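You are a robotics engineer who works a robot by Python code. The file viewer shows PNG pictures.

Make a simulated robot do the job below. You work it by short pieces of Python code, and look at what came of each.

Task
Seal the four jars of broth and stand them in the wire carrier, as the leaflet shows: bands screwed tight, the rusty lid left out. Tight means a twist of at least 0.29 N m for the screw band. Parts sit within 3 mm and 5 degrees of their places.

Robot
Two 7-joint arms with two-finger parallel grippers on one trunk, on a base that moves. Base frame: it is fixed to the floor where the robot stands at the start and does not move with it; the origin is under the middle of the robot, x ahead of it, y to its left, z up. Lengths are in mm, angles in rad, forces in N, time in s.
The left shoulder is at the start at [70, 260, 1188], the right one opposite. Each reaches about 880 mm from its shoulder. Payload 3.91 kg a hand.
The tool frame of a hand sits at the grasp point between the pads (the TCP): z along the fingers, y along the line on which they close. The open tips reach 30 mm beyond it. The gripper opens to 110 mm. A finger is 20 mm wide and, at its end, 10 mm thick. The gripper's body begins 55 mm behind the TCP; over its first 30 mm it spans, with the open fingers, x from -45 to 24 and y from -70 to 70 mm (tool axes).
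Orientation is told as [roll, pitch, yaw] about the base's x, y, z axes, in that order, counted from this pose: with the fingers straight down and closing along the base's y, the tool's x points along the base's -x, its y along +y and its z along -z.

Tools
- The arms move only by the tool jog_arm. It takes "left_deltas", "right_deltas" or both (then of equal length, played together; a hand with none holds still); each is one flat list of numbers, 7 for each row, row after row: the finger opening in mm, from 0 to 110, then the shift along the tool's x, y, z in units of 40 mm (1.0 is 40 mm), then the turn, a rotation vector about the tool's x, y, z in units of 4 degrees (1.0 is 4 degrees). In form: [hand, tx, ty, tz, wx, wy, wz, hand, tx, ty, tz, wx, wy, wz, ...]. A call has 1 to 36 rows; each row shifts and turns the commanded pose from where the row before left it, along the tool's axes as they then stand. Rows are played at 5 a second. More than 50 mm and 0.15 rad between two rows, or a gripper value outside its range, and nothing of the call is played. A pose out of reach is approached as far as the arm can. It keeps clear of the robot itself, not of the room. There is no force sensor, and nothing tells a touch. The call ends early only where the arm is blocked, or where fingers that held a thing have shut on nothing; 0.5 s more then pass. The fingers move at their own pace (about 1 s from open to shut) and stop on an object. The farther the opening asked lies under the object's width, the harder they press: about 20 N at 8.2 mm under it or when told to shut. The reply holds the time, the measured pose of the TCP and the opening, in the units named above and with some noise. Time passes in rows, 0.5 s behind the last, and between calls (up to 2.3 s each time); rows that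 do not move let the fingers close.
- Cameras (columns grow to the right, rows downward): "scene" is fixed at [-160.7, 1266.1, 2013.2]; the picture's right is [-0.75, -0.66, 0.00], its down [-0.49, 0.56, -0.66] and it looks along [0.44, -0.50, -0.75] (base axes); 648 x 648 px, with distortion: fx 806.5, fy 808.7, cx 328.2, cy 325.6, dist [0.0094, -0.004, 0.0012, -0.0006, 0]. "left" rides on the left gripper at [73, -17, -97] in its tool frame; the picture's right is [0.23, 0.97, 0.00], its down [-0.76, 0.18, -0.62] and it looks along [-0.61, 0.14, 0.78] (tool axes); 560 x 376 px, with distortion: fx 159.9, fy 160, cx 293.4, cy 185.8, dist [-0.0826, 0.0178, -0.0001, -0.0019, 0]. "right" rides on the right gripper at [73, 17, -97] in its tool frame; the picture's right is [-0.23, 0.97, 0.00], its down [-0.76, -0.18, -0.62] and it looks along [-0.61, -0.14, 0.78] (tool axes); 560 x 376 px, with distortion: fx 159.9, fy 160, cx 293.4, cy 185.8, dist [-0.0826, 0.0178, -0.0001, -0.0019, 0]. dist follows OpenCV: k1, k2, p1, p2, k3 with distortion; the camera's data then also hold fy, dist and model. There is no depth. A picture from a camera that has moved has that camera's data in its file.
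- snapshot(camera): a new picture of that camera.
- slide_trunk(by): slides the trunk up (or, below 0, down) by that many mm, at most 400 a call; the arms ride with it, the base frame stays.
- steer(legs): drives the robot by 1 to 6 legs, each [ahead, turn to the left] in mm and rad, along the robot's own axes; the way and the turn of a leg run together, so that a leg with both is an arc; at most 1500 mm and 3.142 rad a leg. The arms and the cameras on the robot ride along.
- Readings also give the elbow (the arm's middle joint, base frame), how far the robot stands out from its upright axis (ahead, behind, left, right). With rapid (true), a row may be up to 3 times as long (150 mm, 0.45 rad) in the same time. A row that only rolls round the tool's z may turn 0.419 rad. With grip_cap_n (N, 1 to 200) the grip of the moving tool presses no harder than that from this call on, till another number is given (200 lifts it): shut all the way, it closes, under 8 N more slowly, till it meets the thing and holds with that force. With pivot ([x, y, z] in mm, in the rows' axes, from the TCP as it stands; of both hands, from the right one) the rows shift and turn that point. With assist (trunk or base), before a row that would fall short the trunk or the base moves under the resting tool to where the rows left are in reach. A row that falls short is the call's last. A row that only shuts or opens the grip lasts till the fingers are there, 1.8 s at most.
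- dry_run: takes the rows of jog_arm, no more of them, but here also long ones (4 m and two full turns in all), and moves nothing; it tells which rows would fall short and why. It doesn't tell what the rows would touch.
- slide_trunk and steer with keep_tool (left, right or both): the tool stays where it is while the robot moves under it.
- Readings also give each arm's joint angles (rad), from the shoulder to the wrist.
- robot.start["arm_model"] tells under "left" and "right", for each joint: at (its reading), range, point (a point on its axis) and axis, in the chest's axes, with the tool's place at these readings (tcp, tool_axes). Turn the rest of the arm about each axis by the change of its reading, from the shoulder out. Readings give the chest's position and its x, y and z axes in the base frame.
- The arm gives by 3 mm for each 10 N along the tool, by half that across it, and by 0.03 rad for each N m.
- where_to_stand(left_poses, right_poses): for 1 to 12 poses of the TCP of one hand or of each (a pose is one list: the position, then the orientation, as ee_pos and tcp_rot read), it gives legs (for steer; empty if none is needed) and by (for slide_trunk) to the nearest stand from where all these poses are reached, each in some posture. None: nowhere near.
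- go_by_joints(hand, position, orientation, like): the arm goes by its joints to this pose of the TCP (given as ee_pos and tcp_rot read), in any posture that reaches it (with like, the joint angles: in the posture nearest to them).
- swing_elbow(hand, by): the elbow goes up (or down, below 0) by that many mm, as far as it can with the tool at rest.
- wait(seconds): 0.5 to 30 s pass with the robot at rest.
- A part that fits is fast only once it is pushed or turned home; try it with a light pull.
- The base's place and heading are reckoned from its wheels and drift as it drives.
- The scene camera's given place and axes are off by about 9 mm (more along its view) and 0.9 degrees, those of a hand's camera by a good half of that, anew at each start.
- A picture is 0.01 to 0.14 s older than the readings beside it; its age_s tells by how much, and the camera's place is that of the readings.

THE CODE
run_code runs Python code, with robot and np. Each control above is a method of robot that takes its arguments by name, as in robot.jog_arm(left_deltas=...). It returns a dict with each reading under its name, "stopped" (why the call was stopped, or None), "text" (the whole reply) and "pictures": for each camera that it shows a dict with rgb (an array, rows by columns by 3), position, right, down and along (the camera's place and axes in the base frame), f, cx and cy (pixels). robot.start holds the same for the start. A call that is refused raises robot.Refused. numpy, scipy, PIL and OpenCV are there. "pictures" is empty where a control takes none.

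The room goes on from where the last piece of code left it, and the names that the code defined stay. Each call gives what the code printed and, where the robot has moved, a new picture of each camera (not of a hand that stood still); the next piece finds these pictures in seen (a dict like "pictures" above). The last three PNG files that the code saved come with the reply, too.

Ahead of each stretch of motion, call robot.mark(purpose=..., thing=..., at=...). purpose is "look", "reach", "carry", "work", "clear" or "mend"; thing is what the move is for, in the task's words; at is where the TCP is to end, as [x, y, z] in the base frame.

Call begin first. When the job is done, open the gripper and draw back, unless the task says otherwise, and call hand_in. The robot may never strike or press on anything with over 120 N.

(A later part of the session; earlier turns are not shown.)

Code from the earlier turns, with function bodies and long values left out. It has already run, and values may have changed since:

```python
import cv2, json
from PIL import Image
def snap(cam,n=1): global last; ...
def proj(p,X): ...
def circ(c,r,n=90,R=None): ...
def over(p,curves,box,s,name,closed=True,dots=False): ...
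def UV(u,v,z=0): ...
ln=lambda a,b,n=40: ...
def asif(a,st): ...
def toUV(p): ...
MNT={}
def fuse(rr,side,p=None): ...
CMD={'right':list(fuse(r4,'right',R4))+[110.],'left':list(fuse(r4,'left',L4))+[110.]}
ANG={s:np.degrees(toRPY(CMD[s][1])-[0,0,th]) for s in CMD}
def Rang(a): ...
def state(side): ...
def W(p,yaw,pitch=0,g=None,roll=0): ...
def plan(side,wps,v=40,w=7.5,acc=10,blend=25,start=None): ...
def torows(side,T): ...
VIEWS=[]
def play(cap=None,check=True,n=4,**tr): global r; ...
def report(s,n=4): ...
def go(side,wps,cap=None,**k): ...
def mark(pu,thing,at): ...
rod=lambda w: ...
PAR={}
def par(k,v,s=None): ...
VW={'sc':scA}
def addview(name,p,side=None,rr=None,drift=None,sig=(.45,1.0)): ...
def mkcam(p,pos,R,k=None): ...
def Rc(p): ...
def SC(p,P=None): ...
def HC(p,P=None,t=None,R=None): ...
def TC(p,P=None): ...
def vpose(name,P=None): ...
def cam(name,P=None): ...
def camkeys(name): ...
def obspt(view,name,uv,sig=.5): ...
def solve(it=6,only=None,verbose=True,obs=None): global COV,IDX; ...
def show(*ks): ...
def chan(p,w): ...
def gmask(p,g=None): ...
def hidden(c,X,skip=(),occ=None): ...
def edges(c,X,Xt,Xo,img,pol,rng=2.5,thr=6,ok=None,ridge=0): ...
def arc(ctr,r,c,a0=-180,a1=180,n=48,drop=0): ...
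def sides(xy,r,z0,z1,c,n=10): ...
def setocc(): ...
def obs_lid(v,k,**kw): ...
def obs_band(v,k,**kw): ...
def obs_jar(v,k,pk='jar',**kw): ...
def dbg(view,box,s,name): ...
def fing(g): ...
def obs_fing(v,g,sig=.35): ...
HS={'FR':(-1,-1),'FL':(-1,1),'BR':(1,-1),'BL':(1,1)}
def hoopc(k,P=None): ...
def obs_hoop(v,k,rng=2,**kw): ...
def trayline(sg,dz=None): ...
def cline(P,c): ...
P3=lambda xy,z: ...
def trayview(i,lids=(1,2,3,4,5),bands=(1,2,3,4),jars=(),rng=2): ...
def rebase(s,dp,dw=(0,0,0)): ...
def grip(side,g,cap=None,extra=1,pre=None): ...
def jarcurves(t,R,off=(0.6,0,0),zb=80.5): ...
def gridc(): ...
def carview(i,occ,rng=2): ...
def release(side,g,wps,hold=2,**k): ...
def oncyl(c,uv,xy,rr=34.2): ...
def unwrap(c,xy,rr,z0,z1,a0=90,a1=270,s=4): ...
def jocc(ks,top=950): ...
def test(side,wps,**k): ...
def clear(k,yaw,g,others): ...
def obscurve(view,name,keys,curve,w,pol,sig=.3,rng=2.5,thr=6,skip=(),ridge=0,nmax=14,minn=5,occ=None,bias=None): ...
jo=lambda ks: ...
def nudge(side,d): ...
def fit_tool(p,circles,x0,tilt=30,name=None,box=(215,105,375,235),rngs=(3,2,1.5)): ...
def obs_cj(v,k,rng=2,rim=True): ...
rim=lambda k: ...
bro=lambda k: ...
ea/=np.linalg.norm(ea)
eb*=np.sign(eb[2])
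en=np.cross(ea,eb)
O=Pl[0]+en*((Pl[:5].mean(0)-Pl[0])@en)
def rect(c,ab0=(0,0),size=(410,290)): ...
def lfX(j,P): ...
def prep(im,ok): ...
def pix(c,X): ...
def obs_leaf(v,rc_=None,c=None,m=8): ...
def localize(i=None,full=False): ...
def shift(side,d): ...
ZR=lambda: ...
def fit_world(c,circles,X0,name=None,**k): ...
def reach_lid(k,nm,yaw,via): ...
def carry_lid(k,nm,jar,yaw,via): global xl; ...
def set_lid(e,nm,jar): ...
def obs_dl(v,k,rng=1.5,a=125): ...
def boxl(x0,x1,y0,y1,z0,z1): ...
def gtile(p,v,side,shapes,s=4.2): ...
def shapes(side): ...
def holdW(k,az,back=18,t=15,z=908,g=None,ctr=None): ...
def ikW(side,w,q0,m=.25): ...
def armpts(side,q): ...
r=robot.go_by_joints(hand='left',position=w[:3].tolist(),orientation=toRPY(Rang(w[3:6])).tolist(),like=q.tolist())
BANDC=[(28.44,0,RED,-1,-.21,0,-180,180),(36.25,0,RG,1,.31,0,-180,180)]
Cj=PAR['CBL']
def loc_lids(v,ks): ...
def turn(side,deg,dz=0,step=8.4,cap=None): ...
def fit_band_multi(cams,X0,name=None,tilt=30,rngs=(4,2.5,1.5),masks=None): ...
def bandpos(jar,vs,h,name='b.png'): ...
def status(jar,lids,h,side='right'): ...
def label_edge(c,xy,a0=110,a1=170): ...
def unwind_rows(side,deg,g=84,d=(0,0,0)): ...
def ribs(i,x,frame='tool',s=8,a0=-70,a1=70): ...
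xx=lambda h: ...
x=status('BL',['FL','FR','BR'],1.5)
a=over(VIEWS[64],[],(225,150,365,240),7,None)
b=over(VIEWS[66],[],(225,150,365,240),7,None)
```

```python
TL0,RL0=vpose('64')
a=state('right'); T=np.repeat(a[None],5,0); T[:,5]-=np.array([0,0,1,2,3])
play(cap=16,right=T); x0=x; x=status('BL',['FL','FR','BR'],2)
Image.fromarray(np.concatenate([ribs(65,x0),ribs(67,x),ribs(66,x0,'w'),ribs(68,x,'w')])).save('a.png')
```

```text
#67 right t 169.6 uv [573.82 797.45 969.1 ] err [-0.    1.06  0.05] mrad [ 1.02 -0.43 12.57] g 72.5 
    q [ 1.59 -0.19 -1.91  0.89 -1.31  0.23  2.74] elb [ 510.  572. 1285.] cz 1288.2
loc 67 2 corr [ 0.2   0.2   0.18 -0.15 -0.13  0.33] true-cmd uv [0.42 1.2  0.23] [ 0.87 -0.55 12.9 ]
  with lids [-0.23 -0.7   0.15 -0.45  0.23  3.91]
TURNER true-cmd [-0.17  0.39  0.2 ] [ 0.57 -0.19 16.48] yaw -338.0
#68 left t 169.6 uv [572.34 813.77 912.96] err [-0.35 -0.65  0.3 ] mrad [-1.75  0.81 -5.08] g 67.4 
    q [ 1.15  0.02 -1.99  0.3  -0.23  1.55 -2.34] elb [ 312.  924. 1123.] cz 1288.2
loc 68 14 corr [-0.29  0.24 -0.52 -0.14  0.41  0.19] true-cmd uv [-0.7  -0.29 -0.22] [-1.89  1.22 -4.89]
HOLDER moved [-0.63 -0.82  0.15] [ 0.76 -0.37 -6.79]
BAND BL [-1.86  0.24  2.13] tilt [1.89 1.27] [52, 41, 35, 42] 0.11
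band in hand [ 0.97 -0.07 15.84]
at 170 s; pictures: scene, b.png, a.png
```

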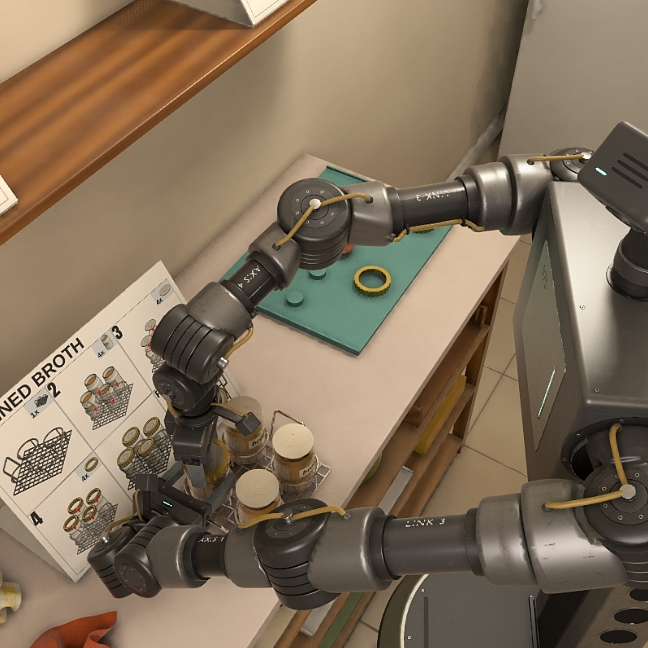

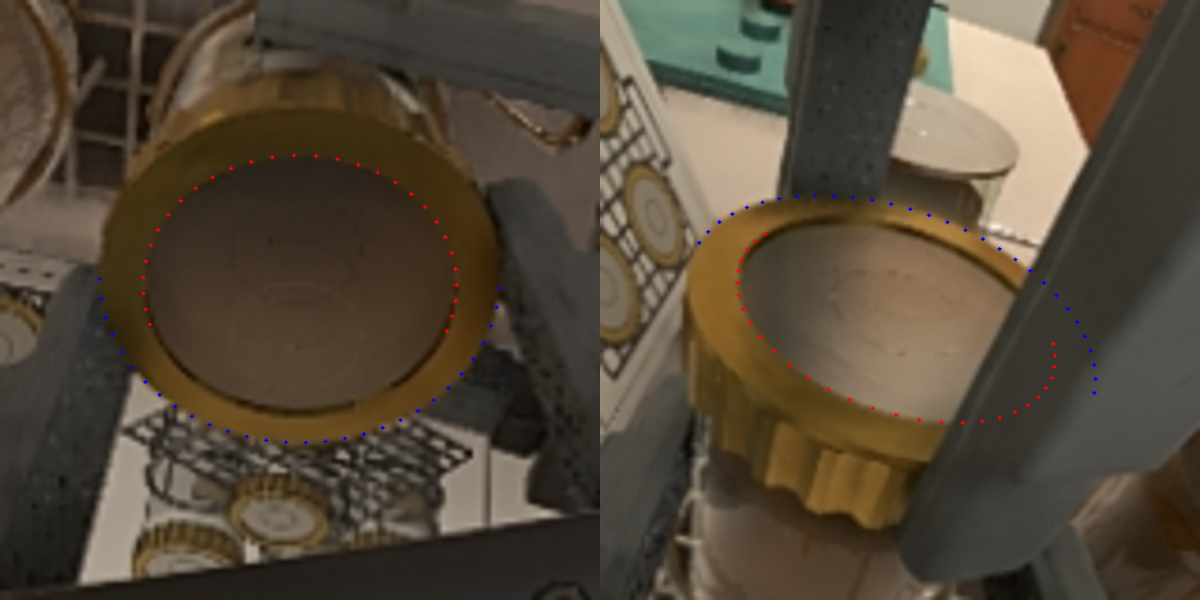

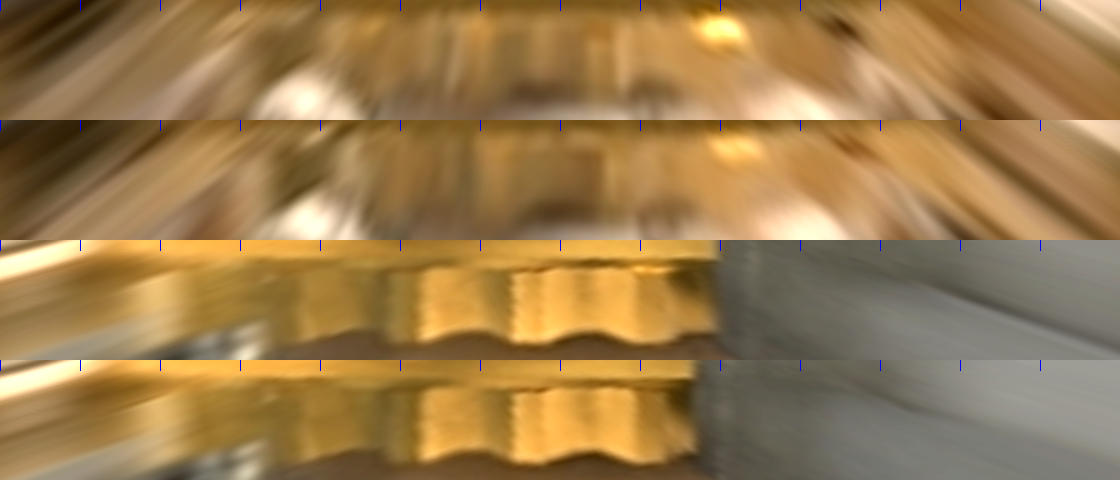

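```python
a=state('right'); T=np.repeat(a[None],6,0); T[:,5]-=np.array([0,0,2,4,6,8])
play(cap=200,right=T); x0=x; x=status('BL',['FL','FR','BR'],2)
Image.fromarray(np.concatenate([ribs(67,x0),ribs(69,x),ribs(68,x0,'w'),ribs(70,x,'w')])).save('a.png')
```

```text
#69 right t 171.0 uv [573.89 797.51 968.6 ] err [ 0.05  1.12 -0.45] mrad [ 3.    2.85 23.27] g 71.9 
    q [ 1.58 -0.19 -1.88  0.88 -1.33  0.2   2.85] elb [ 513.  575. 1281.] cz 1287.6
loc 69 0 corr [0. 0. 0. 0. 0. 0.] true-cmd uv [ 0.25  1.1  -0.45] [ 3.    2.85 23.27]
  with lids [-0.39 -1.32  0.48 -0.96  0.69  2.51]
TURNER true-cmd [-0.36 -0.13  0.03] [ 2.04  3.55 25.78] yaw -346.0
#70 left t 171.0 uv [571.9  813.47 912.96] err [-0.73 -1.02  0.3 ] mrad [  0.14   2.52 -12.69] g 67.5 
    q [ 1.15  0.02 -2.    0.3  -0.22  1.56 -2.33] elb [ 313.  923. 1122.] cz 1287.6
loc 70 14 corr [-0.23  0.4  -0.42  0.6   0.58 -0.41] true-cmd uv [-1.06 -0.44 -0.12] [  0.73   3.11 -13.09]
HOLDER moved [-0.99 -0.98  0.25] [  3.37   1.51 -15.  ]
BAND BL [-2.22 -0.2   2.05] tilt [2.9  3.85] [52, 40, 34, 36] 0.19
band in hand [ 1.04 -0.12 15.76]
at 171 s; pictures: scene, right, b.png, a.png
```

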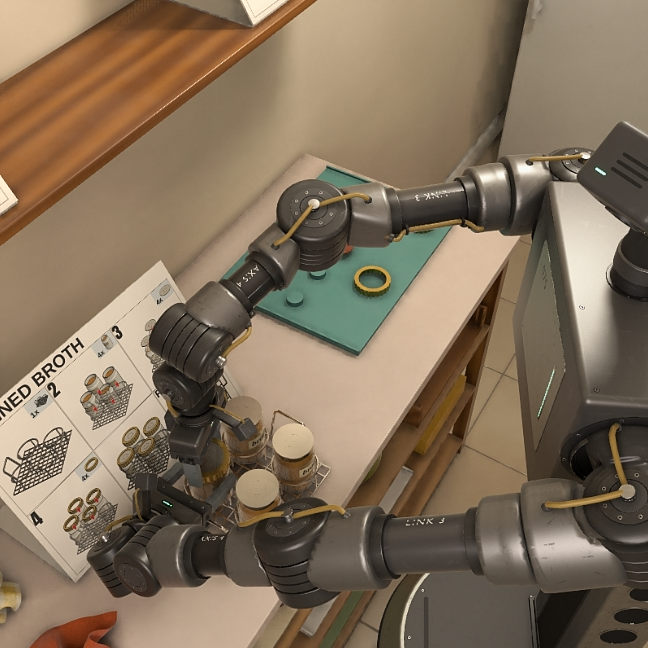

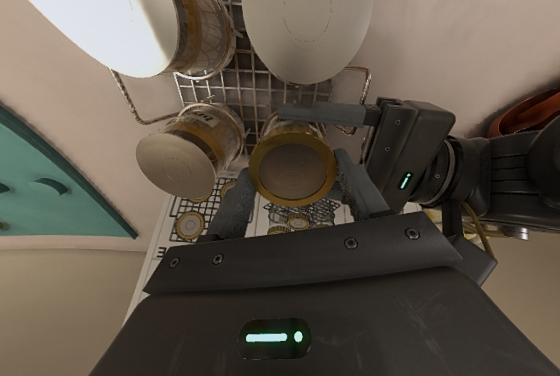

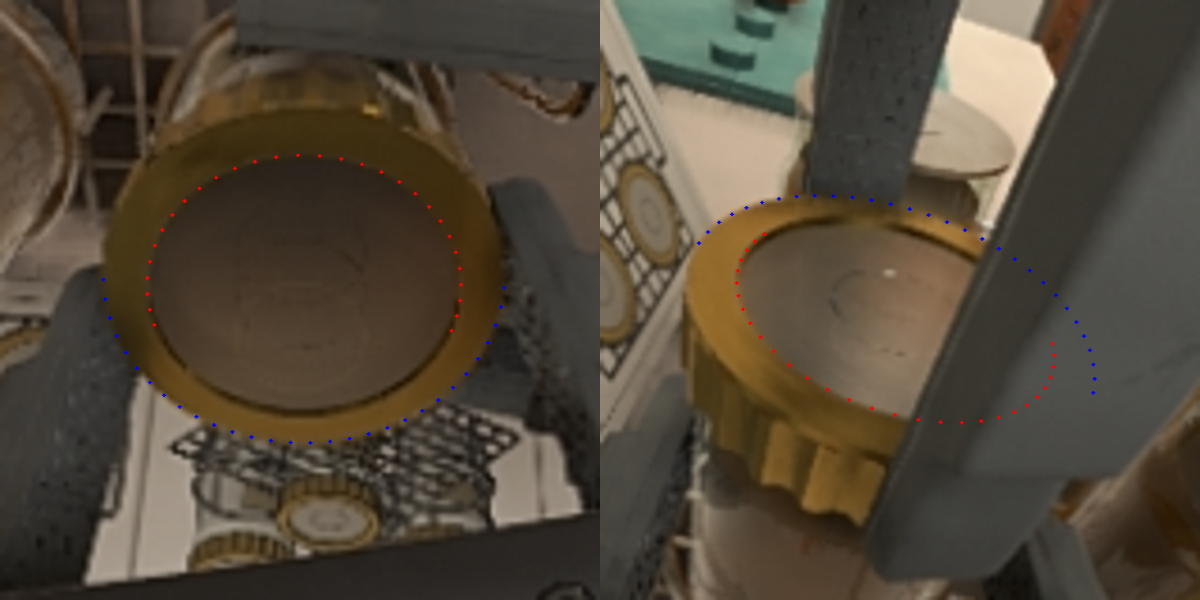

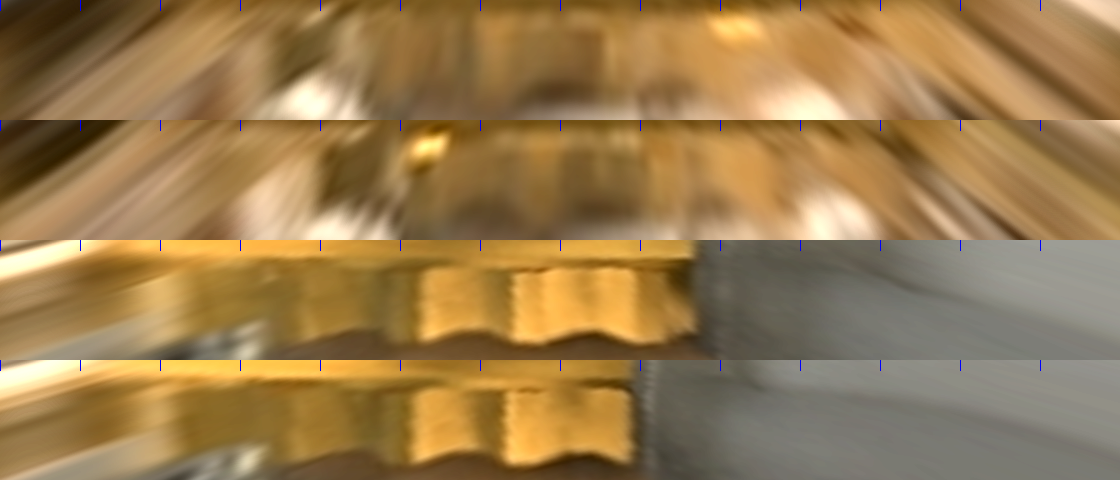

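```python
mark('clear','first screw band',P3(Cj,1003))
release('right',86,[shift('right',[0,0,34])*[1,1,1,1,1,1,np.nan]+[0,0,0,0,0,10,0]],acc=12)
x=status('BL',['FL','FR','BR'],2); print('off hoop',toUV(P3(x[:2]-hoopc('BL')[:2],0)))
over(cam('71'),[gridc(),np.concatenate([circ(hoopc(k),37.9,60) for k in HS])],(110,0,420,220),4.2,'a.png',dots=True)
```

```text
#71 right t 173.1 uv [ 573.17  796.79 1002.27] err [-0.53  0.29 -0.78] mrad [1.73 0.4  2.02] g 85.8 
    q [ 1.68 -0.18 -1.94  0.96 -1.3   0.31  2.77] elb [ 513.  570. 1316.] cz 1286.9
loc 71 4 corr [ 0.04  0.08  0.44 -0.06 -0.32 -0.04] true-cmd uv [-0.42  0.45 -0.34] [1.68 0.08 1.98]
  with lids [ 0.04  0.14  0.4  -0.03 -0.6  -0.41]
TURNER true-cmd [-0.41  0.51 -0.38] [ 1.7  -0.19  1.6 ] yaw -336.0
#72 left t 173.1 uv [572.64 815.06 913.1 ] err [-0.28  0.68  0.44] mrad [0.11 0.86 3.94] g 67.4 
    q [ 1.16  0.03 -1.98  0.32 -0.24  1.53 -2.34] elb [ 312.  927. 1126.] cz 1286.9
loc 72 14 corr [ 0.28 -0.02 -0.6   0.89  0.69 -0.4 ] true-cmd uv [ 0.12  0.65 -0.17] [1.   1.55 3.53]
HOLDER moved [0.19 0.11 0.21] [ 3.66 -0.02  1.63]
BAND BL [-1.02  1.45  2.12] tilt [-1.19 -1.6 ] [60, 60, 44, 48] 0.1
band in hand [-0.42  0.44 49.29]
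off hoop [-0.45  0.9   0.  ]
at 173 s; pictures: scene, right, b.png, a.png
```

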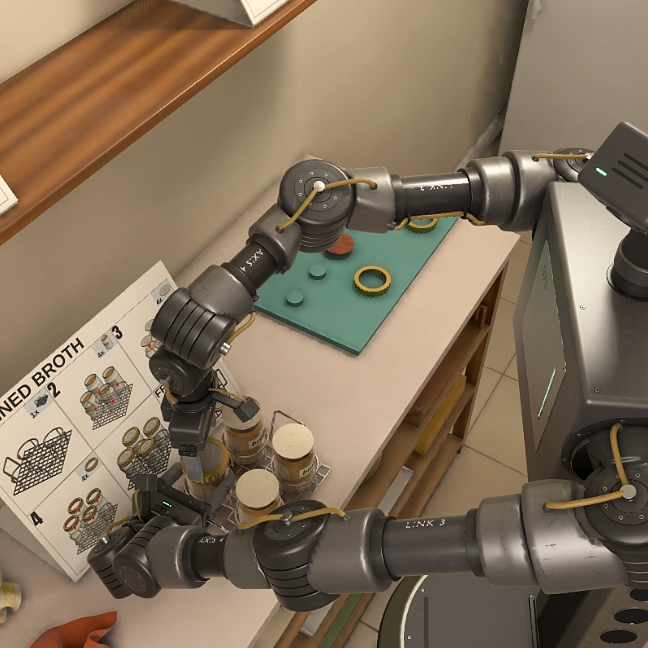

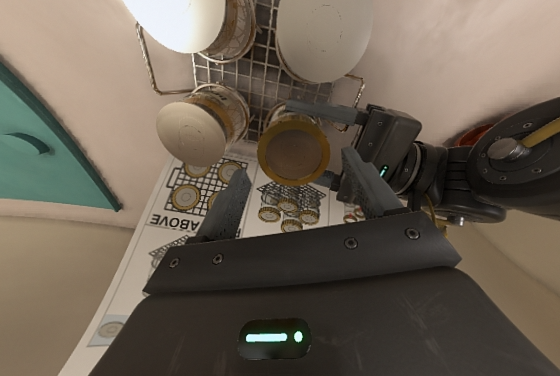

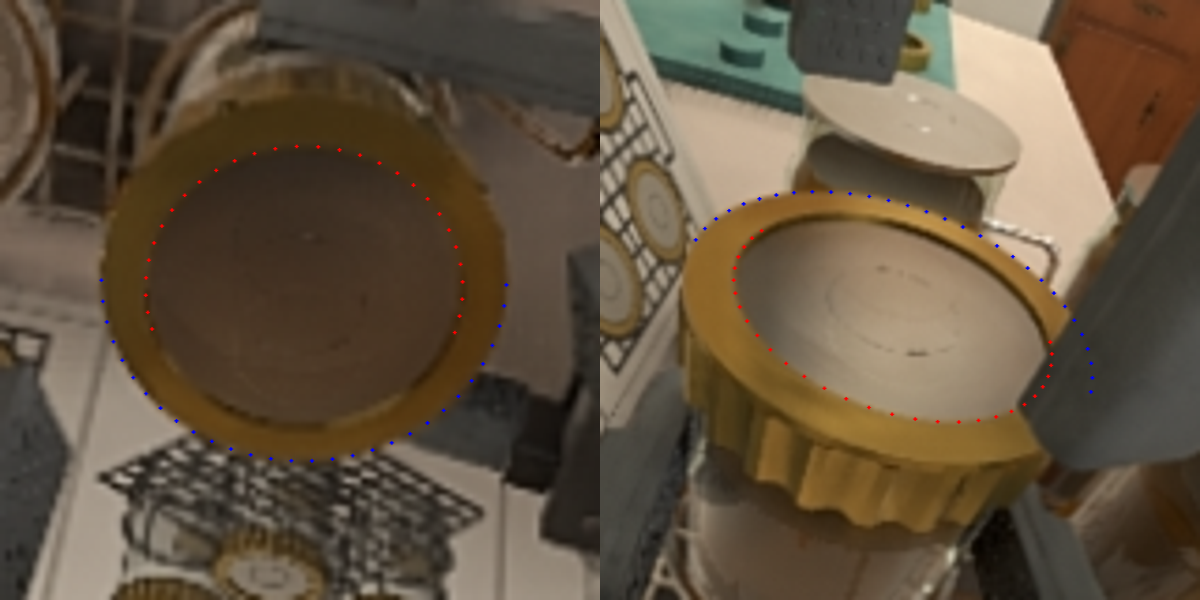

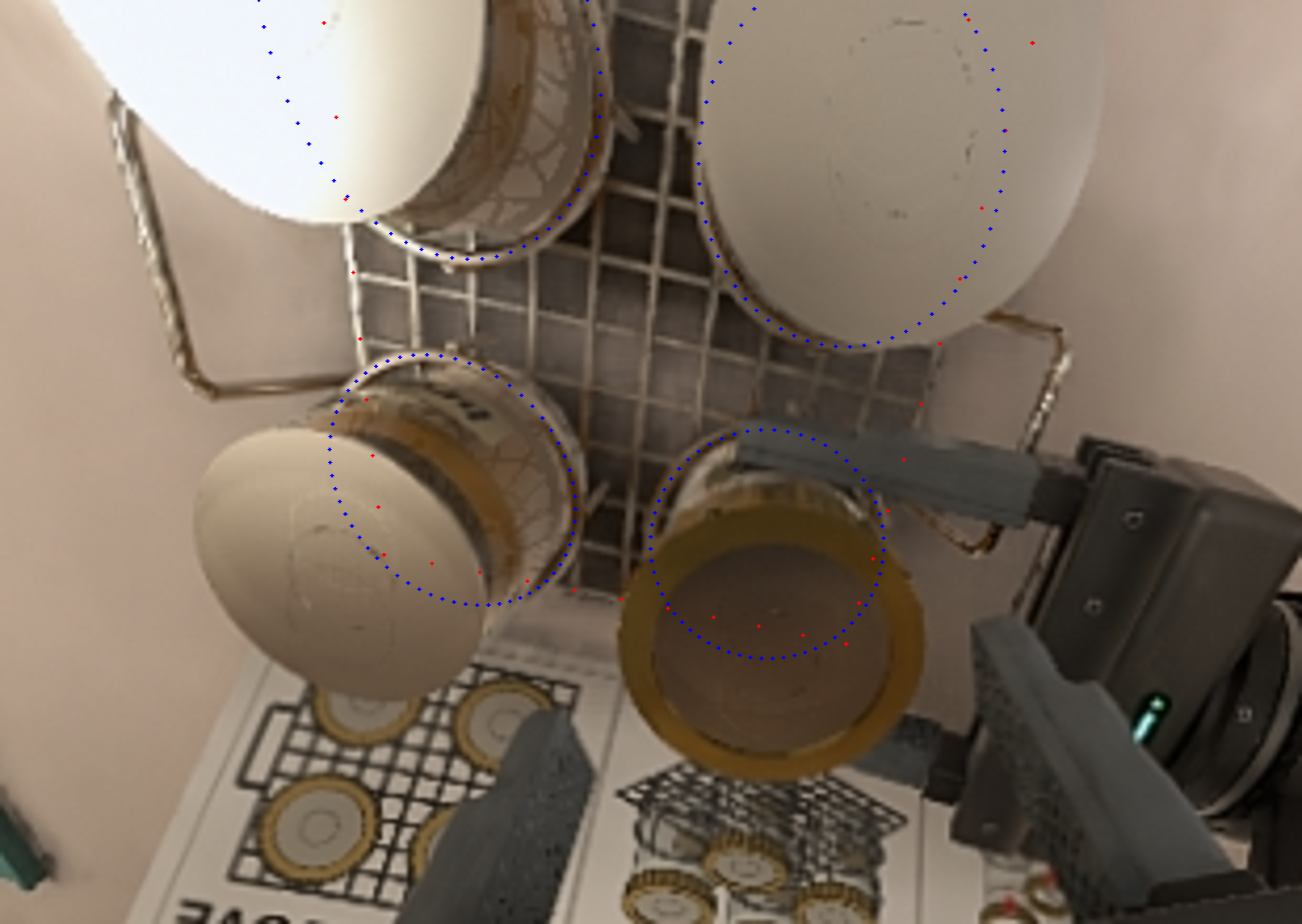

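```python
JP={k:PAR['C'+k].copy() for k in HS}; JP['BL']=x[:2].copy()
def boxp(x0,x1,y0,y1,z0,z1,st=6):
    ax=[np.linspace(a,b,max(2,int(abs(b-a)/st)+1)) for a,b in ((x0,x1),(y0,y1),(z0,z1))]; G=np.stack(np.meshgrid(*ax,indexing='ij'),-1); m=np.ones(G.shape[:3],bool); m[1:-1,1:-1,1:-1]=False; return G[m]
def handpts(side,g):
    P=[boxp(-24,24,-61,61,-106,-55),boxp(-45,-24,-22,22,-112,-68),boxp(-14,14,-14,14,-30,0)@MNT[side][1].T+MNT[side][0],boxp(-40,40,-40,40,-232,-106,12)]
    for s in (-1,1): P+=[boxp(-10,10,s*g/2,s*(g/2+10),10,30,4),boxp(-10,10,s*g/2,s*(g/2+15),-45,10,4),boxp(-12,12,s*g/2,s*(g/2+17),-55,-43,4)]
    return np.concatenate(P)
from scipy.spatial import cKDTree
def wires():
    P=[circ(hoopc(k),38,80) for k in HS]
    for a,b,s in (('hL1','hL2',-1),('hR1','hR2',1)):
        P.append(ln(PAR[a],PAR[b],30)); P+=[ln(PAR[q],PAR[q]+UV(0,18*s,-55),30) for q in (a,b)]
    return cKDTree(np.concatenate(P))
WT=wires()
def clearance(side,T,other=None,skip=(),gmin=68):
    T=np.r_[[state(side)],T]; out={}
    if other is not None:
        other=np.r_[[state('left' if side=='right' else 'right')],other]; m=max(len(T),len(other)); T,other=[np.r_[A,np.repeat(A[-1:],m-len(A),0)] for A in (T,other)]
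    for i2 in range(2*len(T)-1):
        i,j=i2//2,(i2+1)//2; a=(T[i]+T[j])/2; P=handpts(side,max(T[j][6],gmin))@Rang(a[3:6]).T+a[:3]; d={}
        for k in HS:
            if k in skip: continue
            rr=np.linalg.norm(P[:,:2]-JP[k],axis=1)-np.where(P[:,2]>936,37.5,34); d[k]=np.maximum(rr,P[:,2]-960).min()
        d['wire']=WT.query(P)[0].min()-2; d['top']=P[:,2].min()-843
        q=(P-O)@np.array([ea,eb,en]).T; d['leaf']=np.linalg.norm(q-np.clip(q,[0,0,0],[412,305,0]),axis=1).min()
        if other is not None:
            b=(other[i]+other[j])/2; d['hand']=cKDTree(handpts('left' if side=='right' else 'right',max(b[6],gmin))@Rang(b[3:6]).T+b[:3]).query(P)[0].min()
        if i2==0: continue
        for k,v_ in d.items():
            if k not in out or v_<out[k][0]: out[k]=(round(float(v_),1),i2/2)
    return out
def dry(**tr):
    m=max(len(T) for T in tr.values()); return m,robot.dry_run(**{s+'_deltas':torows(s,np.r_[T,np.repeat(T[-1:],m-len(T),0)]) for s,T in tr.items()})['text'][:250]
a=state('left'); a[6]=83
TLf=np.r_[[a,a],plan('left',[holdW('BL',-82,100,ctr=JP['BL']),W(UV(490,912,935),115,75),holdW('FL',-50,92,g=84)],start=a,v=24,acc=6,blend=20)]
B=PAR['B2']; TRt=plan('right',[W(UV(574,600,1000),-285),W(P3(B,920),-172,0,92),W(P3(B,882.5),-170)],blend=25,v=36,w=8.4,acc=9)
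print(clearance('left',TLf,TRt)); print(clearance('right',TRt)); print(dry(left=TLf,right=TRt))
```

```text
{'FR': (60.6, 0.5), 'FL': (8.3, 3.5), 'BR': (58.6, 2.0), 'BL': (6.2, 4.5), 'wire': (10.7, 0.5), 'top': (43.8, 2.0), 'leaf': (43.9, 2.0), 'hand': (27.1, 0.5)}
{'FR': (15.5, 6.0), 'FL': (24.3, 3.0), 'BR': (10.6, 7.0), 'BL': (11.8, 4.5), 'wire': (70.3, 7.5), 'top': (9.5, 25.0), 'leaf': (70.6, 8.5)}
(25, 'every row is in reach')
at 173 s; pictures: scene
```

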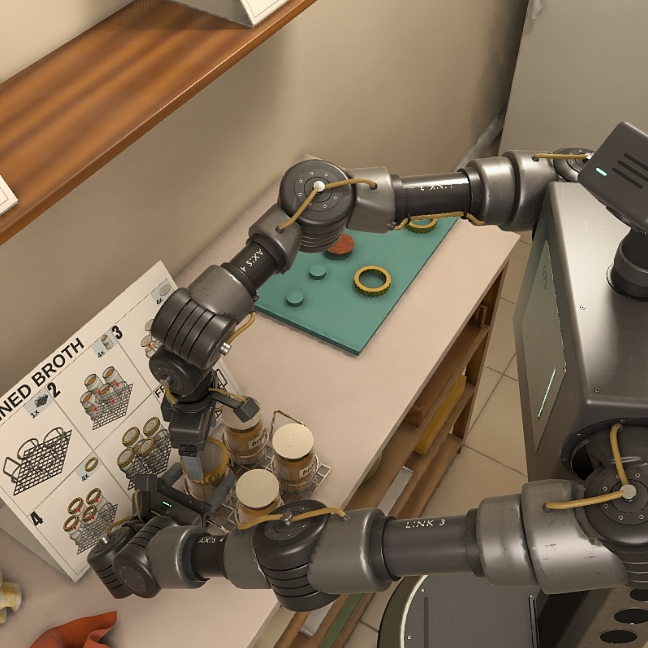

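```python
mark('reach','second screw band',P3(B,882.5))
play(right=TRt,left=TLf)
xb=fit_tool(VIEWS[-2],BANDC,[0,0,18.2],tilt=8,name='a.png')
vl,tl,Rl=localize(); tl,Rl=loc_lids(vl,['FL','FR','BR']); eL=tl-CMD['left'][0]; print(toUV(eL))
x=bandpos('BL',[vl],2); print('off hoop',toUV(P3(x[:2]-hoopc('BL')[:2],0)))
```

```text
#73 right t 178.7 uv [573.79 242.46 882.79] err [ 0.29 -0.08  0.29] mrad [ 4.2  -1.23  2.76] g 92.0 
    q [ 1.54  1.3  -2.12  2.01 -1.04 -0.24 -0.65] elb [ 494.   58. 1272.] cz 1288.9
#74 left t 178.7 uv [416.98 866.37 931.63] err [ 0.04 -0.69 -0.18] mrad [ 1.43 -0.42  2.79] g 83.5 
    q [ 0.77  0.91 -1.39  1.79 -0.18  0.34 -2.3 ] elb [  40. 1121. 1107.] cz 1288.9
in hand [-0.94 -0.14 18.98 -1.49 -2.27] rms px 0.09 [60, 55]
loc 74 15 corr [-0.05  0.28  0.21  0.17 -0.31  0.32] true-cmd uv [-0.09 -0.39  0.03] [ 1.6  -0.73  3.11]
  with lids [-0.07  0.35  0.37 -0.08  0.13  0.08]
[-0.09 -0.33  0.19]
BAND BL [ 0.94 -0.41  1.14] tilt [-14.28  -2.79] [58, 47] 0.12
off hoop [ 1.51 -0.95  0.  ]
at 179 s; pictures: scene, right, left, a.png, b.png
```

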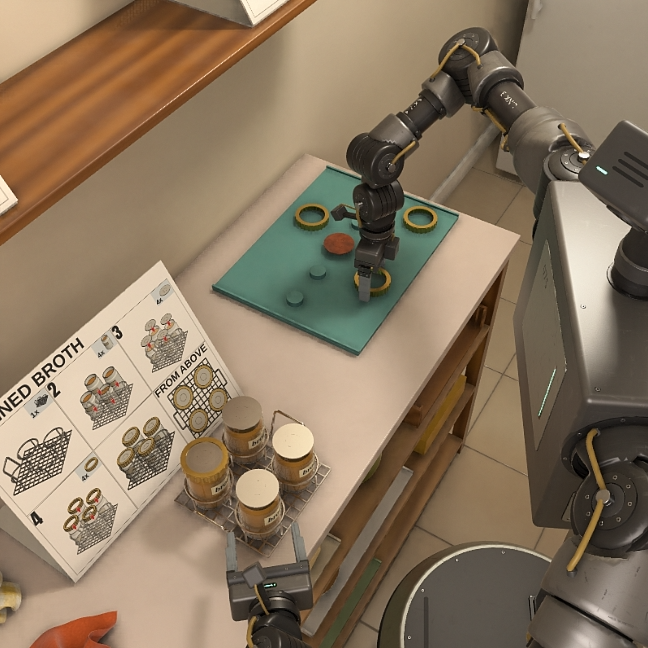

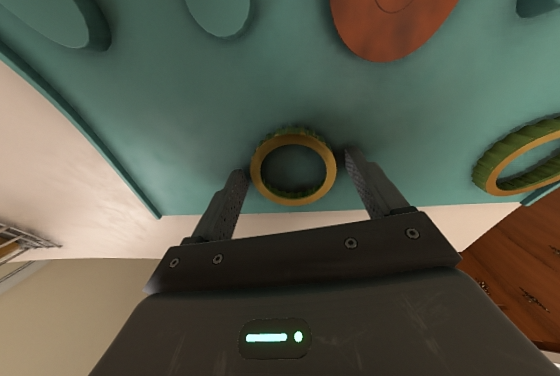

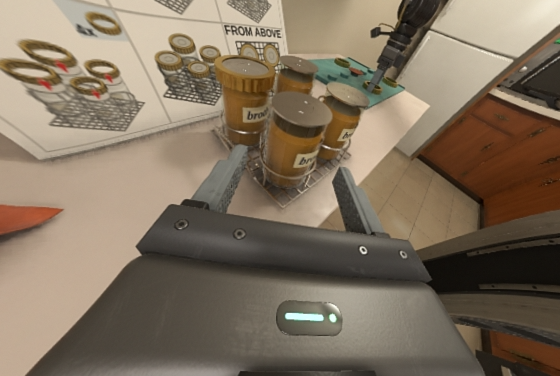

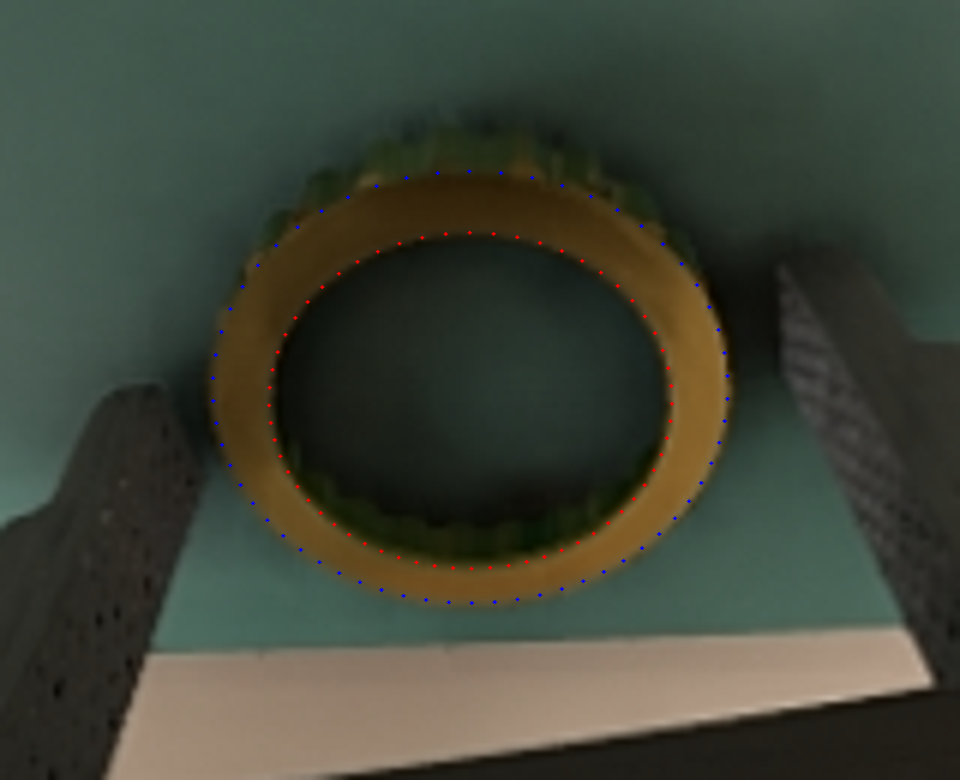

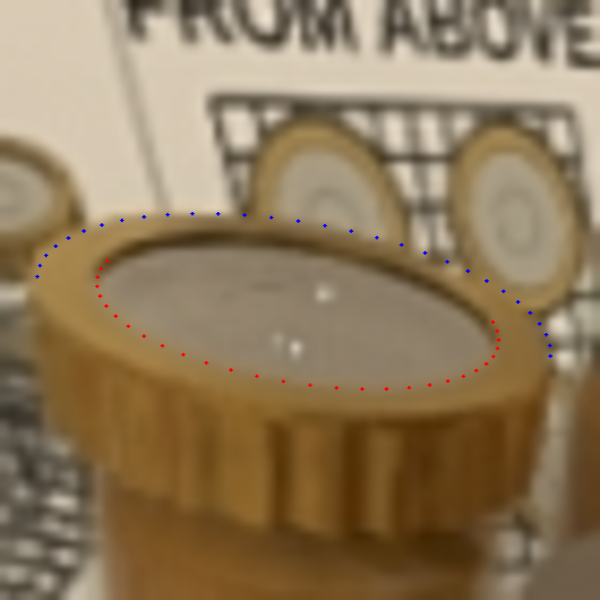

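```python
VW['sc7']=snap('scene',6); x=bandpos('BL',[vl,'sc7'],2); print('off hoop',toUV(P3(x[:2]-hoopc('BL')[:2],0)))
def carry_band(k,nm,jar,az,yaw,via,lids,ctr=None):
    global xb,TL0,RL0
    grip('right',0,cap=12,pre=nudge('right',[xb[0],xb[1],xb[2]-18.2]),extra=0); assert 70<r['right_opening']<75
    xb=fit_tool(VIEWS[-1],BANDC,[0,0,18.2],tilt=15); Cj=PAR['C'+jar]
    TR=plan('right',[W(P3(PAR[k],920),ANG['right'][2]+3)]+via+[W(P3(Cj,1012),yaw-2),W(P3(Cj,993),yaw)],blend=25,v=38,w=8.4,acc=9)
    TL=plan('left',[holdW(jar,az,g=84,ctr=Cj-eL[:2])],v=14,acc=4); cl=clearance('left',TL,TR); print(cl); assert min(v_[0] for v_ in cl.values())>4
    mark('carry',nm,P3(Cj,977)); play(right=TR,left=TL)
    vl,tl,Rl=localize(); tl,Rl=loc_lids(vl,lids); jl=Rl.T@(P3(Cj,908)-tl); print('jar in left',jl); assert abs(jl[1])<2.5
    mark('work','jar of broth, held against turning',CMD['left'][0])
    grip('left',0,cap=200,extra=0,pre=nudge('left',[0,jl[1],0]) if abs(jl[1])>.4 else None)
    vl,TL0,RL0=localize()
    report('right',6); vr,t,R=localize(); t,R=loc_lids(vr,lids)
    e=t+R@xb[:3]-P3(Cj,PAR['dz'][0]); print('band - jar',toUV(e))
    over(cam(vr),[circ(P3(PAR['D'+jar],PAR['dz'][0]),32.42,60),circ(P3(PAR['D'+jar],PAR['dz'][0]+.2),11.4,20),circ(t+R@xb[:3],36.25,40)],(235,115,355,225),8,'a.png',dots=True)
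    print([l for l in r['text'].split('\n') if 'allow' in l]); return e
e=carry_band('B2','second screw band','FL',-50,5,[W(UV(510,580,1012),-65)],['FR','BR'])
```

```text
BAND BL [-0.91  1.37  1.98] tilt [-4.65 -0.63] [58, 43, 60, 60] 0.1
off hoop [-0.34  0.83  0.  ]
#75 right t 180.1 uv [573.09 243.21 882.27] err [0.4  0.74 0.55] mrad [4.5  0.36 1.91] g 72.0 
    q [ 1.54  1.3  -2.12  2.01 -1.04 -0.24 -0.65] elb [ 494.   58. 1272.] cz 1288.9
in hand [ 0.01 -0.06 17.37 -2.15 -5.15] rms px 0.10 [56, 41]
{'FR': (27.5, 26.0), 'FL': (7.7, 7.5), 'BR': (96.6, 9.0), 'BL': (21.8, 26.0), 'wire': (4.6, 8.0), 'top': (43.8, 26.0), 'leaf': (139.0, 26.0), 'hand': (26.2, 26.0)}
#76 right t 185.7 uv [473.64 800.29 992.32] err [-0.77  1.19 -0.68] mrad [-0.61  1.04 -0.55] g 71.6 
    q [ 1.79 -0.23 -2.07  1.38 -1.06  0.32 -2.71] elb [ 499.  578. 1353.] cz 1288.0
#77 left t 185.7 uv [463.11 812.57 912.76] err [ 0.01 -0.05  0.1 ] mrad [ 1.71 -0.73  2.75] g 83.5 
    q [ 0.78  0.73 -1.41  1.7  -0.17  0.24 -2.31] elb [  93. 1092. 1075.] cz 1288.0
loc 77 6 corr [-0.37 -0.   -0.16 -0.29  0.15  0.31] true-cmd uv [-0.36  0.01 -0.05] [ 1.43 -0.58  3.06]
  with lids [-0.35 -0.01 -0.06 -0.44  0.54  0.36]
jar in left [ 0.07  0.08 18.41]
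#78 left t 186.9 uv [463.28 812.89 912.49] err [ 0.13  0.29 -0.17] mrad [ 1.47 -0.5   2.94] g 67.2 
    q [ 0.78  0.73 -1.41  1.7  -0.17  0.24 -2.31] elb [  93. 1092. 1075.] cz 1288.0
loc 78 6 corr [-0.39 -0.03 -0.12 -0.32  0.1   0.31] true-cmd uv [-0.21  0.31 -0.28] [ 1.15 -0.4   3.26]
#79 right t 186.9 uv [473.95 799.97 992.45] err [-0.41  0.93 -0.55] mrad [-0.16  0.84 -2.62] g 71.6 
    q [ 1.79 -0.23 -2.07  1.38 -1.06  0.32 -2.71] elb [ 497.  579. 1349.] cz 1288.0
loc 79 0 corr [0. 0. 0. 0. 0. 0.] true-cmd uv [-0.24  0.99 -0.55] [-0.16  0.84 -2.62]
  with lids [-0.56 -0.59  0.22 -0.22  0.11 -0.32]
band - jar [-0.92  0.44 24.04]
["left joints allow a turn about the tool's z of: [0.873, -5.76]"]
at 187 s; pictures: scene, right, left, b.png, a.png
```

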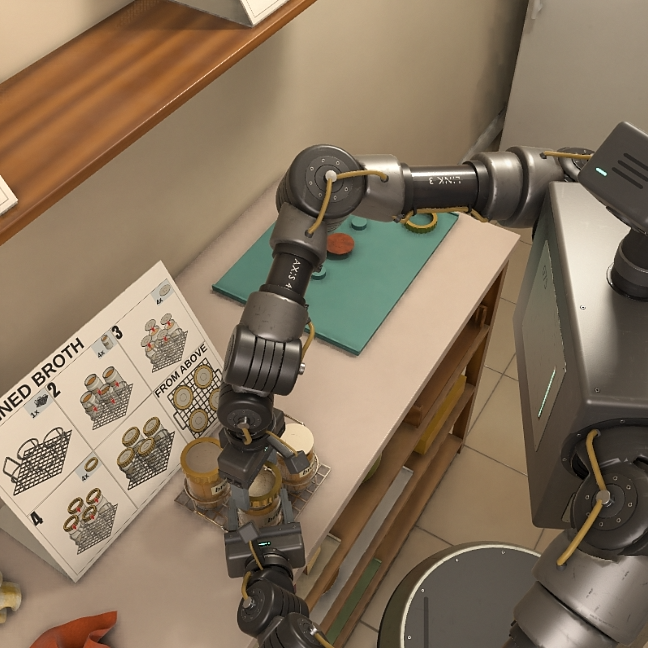

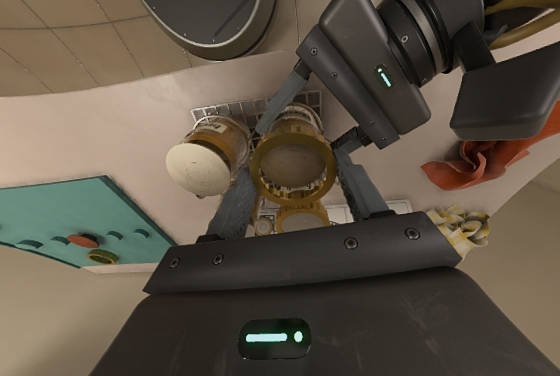

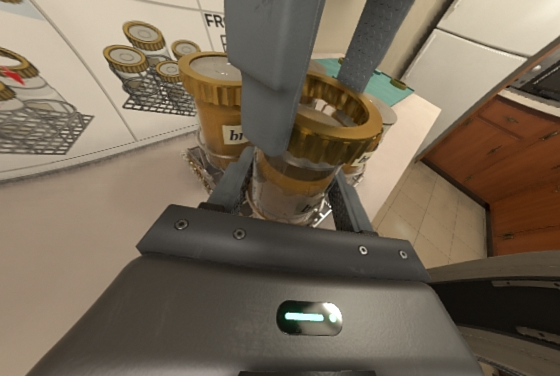

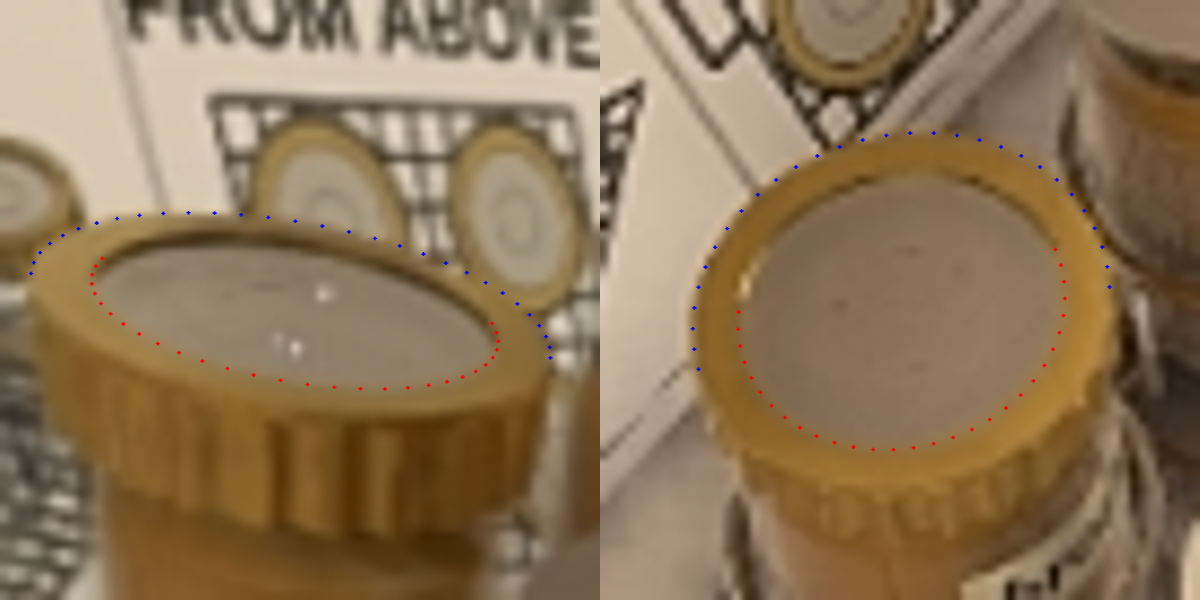

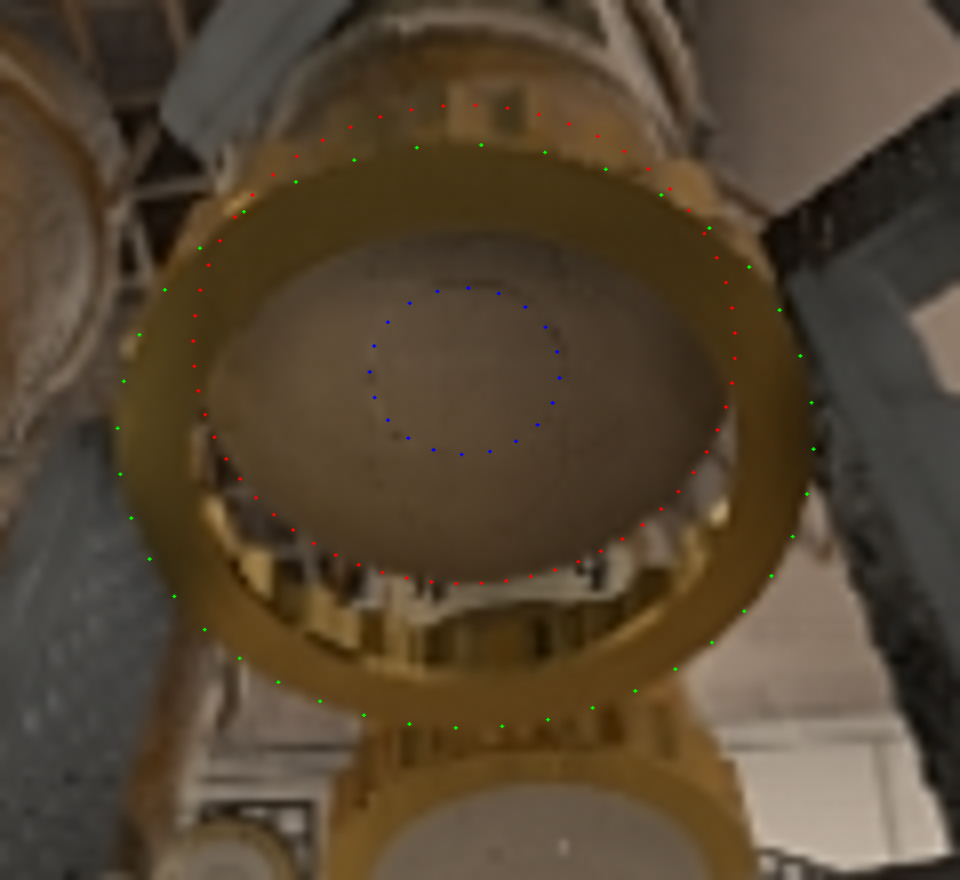

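```python
def seat(e,jar,nm):
    d=e[2]-6.6; mark('carry',nm,P3(PAR['C'+jar],977)); ex=e[:2]-(PAR['D'+jar]-PAR['C'+jar])/2
    play(cap=12,right=np.array([shift('right',[-ex[0],-ex[1],-d*f]) for f in (.14,.3,.45,.6,.74,.86,.95,1)]))
def screw_rows(side,deg,pitch=5.0,start=None):
    a=(state(side) if start is None else start).copy(); T=[]; done=0; zd=0; i=0
    while done<deg-1e-6:
        slow=(i%3==0) or deg-done<=8.4+1e-6
        s=min(8.4 if slow else min(15,deg-done-4),deg-done); done+=s; a[5]-=s
        if slow: z=pitch*done/360; a[2]-=z-zd; zd=z
        T.append(a.copy()); i+=1
    return np.array(T)
seat(e,'FL','second screw band'); x=status('FL',['FR','BR'],8.3)
print(dry(right=screw_rows('right',320,3.6)))
```

```text
#80 right t 188.7 uv [474.52 799.33 979.56] err [-0.53  0.6   4.  ] mrad [ 8.47  3.11 -1.91] g 72.3 
    q [ 1.77 -0.23 -2.09  1.38 -1.04  0.29 -2.71] elb [ 500.  577. 1343.] cz 1287.2
loc 80 0 corr [0. 0. 0. 0. 0. 0.] true-cmd uv [-0.41  0.69  4.  ] [ 8.47  3.11 -1.91]
  with lids [-0.57 -0.81  0.57 -0.45  0.04 -0.33]
TURNER true-cmd [-1.11 -0.01  4.57] [ 8.02  3.14 -2.25] yaw 4.999999999999988
#81 left t 188.7 uv [463.32 813.04 912.35] err [ 0.14  0.45 -0.31] mrad [ 0.8  -0.85  3.43] g 67.2 
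    q [ 0.78  0.73 -1.41  1.7  -0.17  0.25 -2.31] elb [  93. 1092. 1075.] cz 1287.2
loc 81 6 corr [-0.38 -0.15 -0.06 -0.34  0.03  0.19] true-cmd uv [-0.18  0.34 -0.37] [ 0.46 -0.82  3.62]
HOLDER moved [ 0.03  0.03 -0.08] [-0.7  -0.41  0.36]
BAND FL [ 0.28 -0.91 13.73] tilt [73.61 24.88] [52, 33, 29, 27] 0.25
band in hand [-0.61 -0.74 15.12]
(26, 'every row is in reach')
at 189 s; pictures: scene, right, b.png
```

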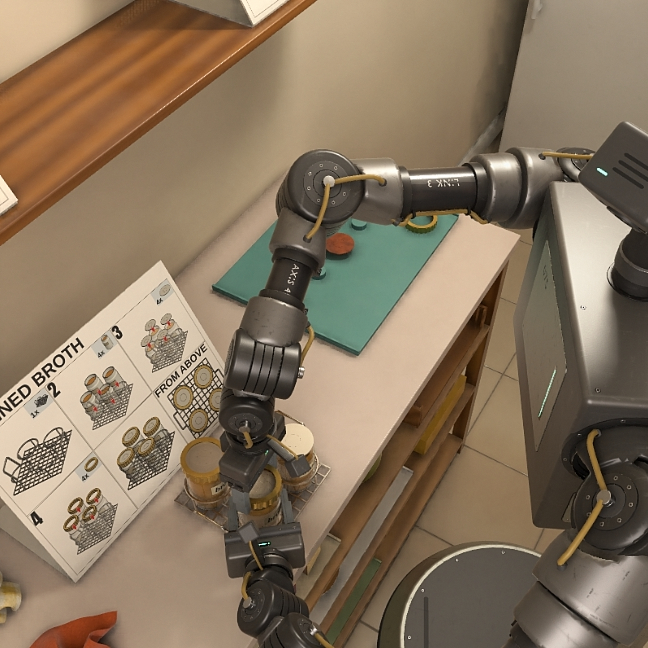

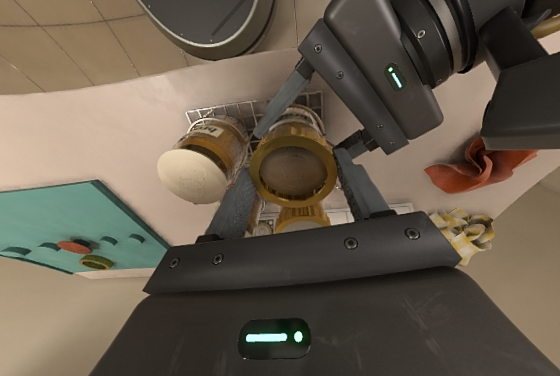

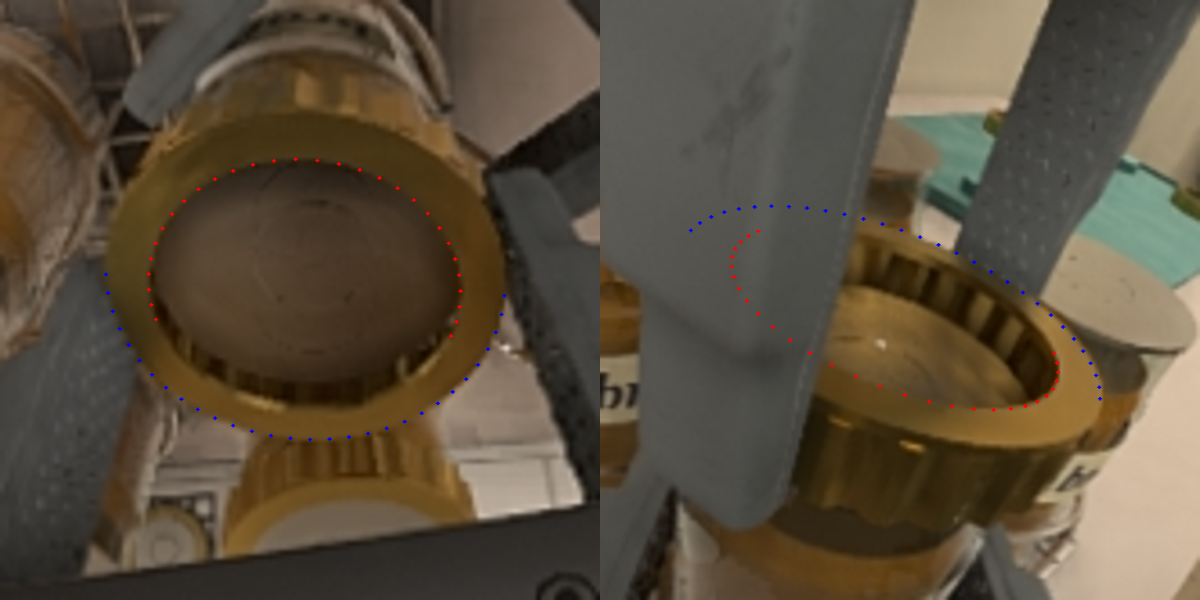

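```python
def lidover(vs,jar,xband,name,D=None):
    D=PAR['D'+jar] if D is None else D; ims=[]
    Rb=rod([xband[3]/1e3,xband[4]/1e3,0])
    for v in vs:
        c=dict(cam(str(v))); c['rgb']=(255*(c['rgb']/255)**.65).astype(np.uint8); m=proj(c,P3(D,955)).round().astype(int); h=int(50*c['f']/np.linalg.norm(P3(D,955)-c['position']))
        ims.append(cv2.resize(over(c,[circ(P3(D,PAR['dz'][0]),32.42,48),circ(P3(D,PAR['dz'][0]+.2),11.4,16),circ(xband[:3],28.44,36,Rb)],(m[0]-h,m[1]-h,m[0]+h,m[1]+h),350/h,None,dots=True),(700,700)))
    Image.fromarray(np.concatenate(ims,1)).save(name)
xx_,n,e_=fit_band_multi([cam('80'),cam('81')],x[:3],tilt=200); print(toUV(xx_[:3]-P3(PAR['CFL'],PAR['dz'][0])),xx_[3:],n,e_)
lidover([80,81],'FL',xx_,'a.png')
x79,n,e_=fit_band_multi([cam('79'),cam('78')],P3(PAR['CFL'],975.3),tilt=100); print(toUV(x79[:3]-P3(PAR['CFL'],PAR['dz'][0])),x79[3:],n,e_)
lidover([79,78],'FL',x79,'b.png'); lidover([74,71],'FL',x79,'c.png')
```

```text
[ 0.31 -0.89 13.72] [71.99 27.83] [52, 32, 31, 32] 0.25
[-0.84  0.37 24.18] [ 3.98 -0.7 ] [47, 24, 22, 37] 0.1
at 189 s; pictures: a.png, b.png, c.png
```

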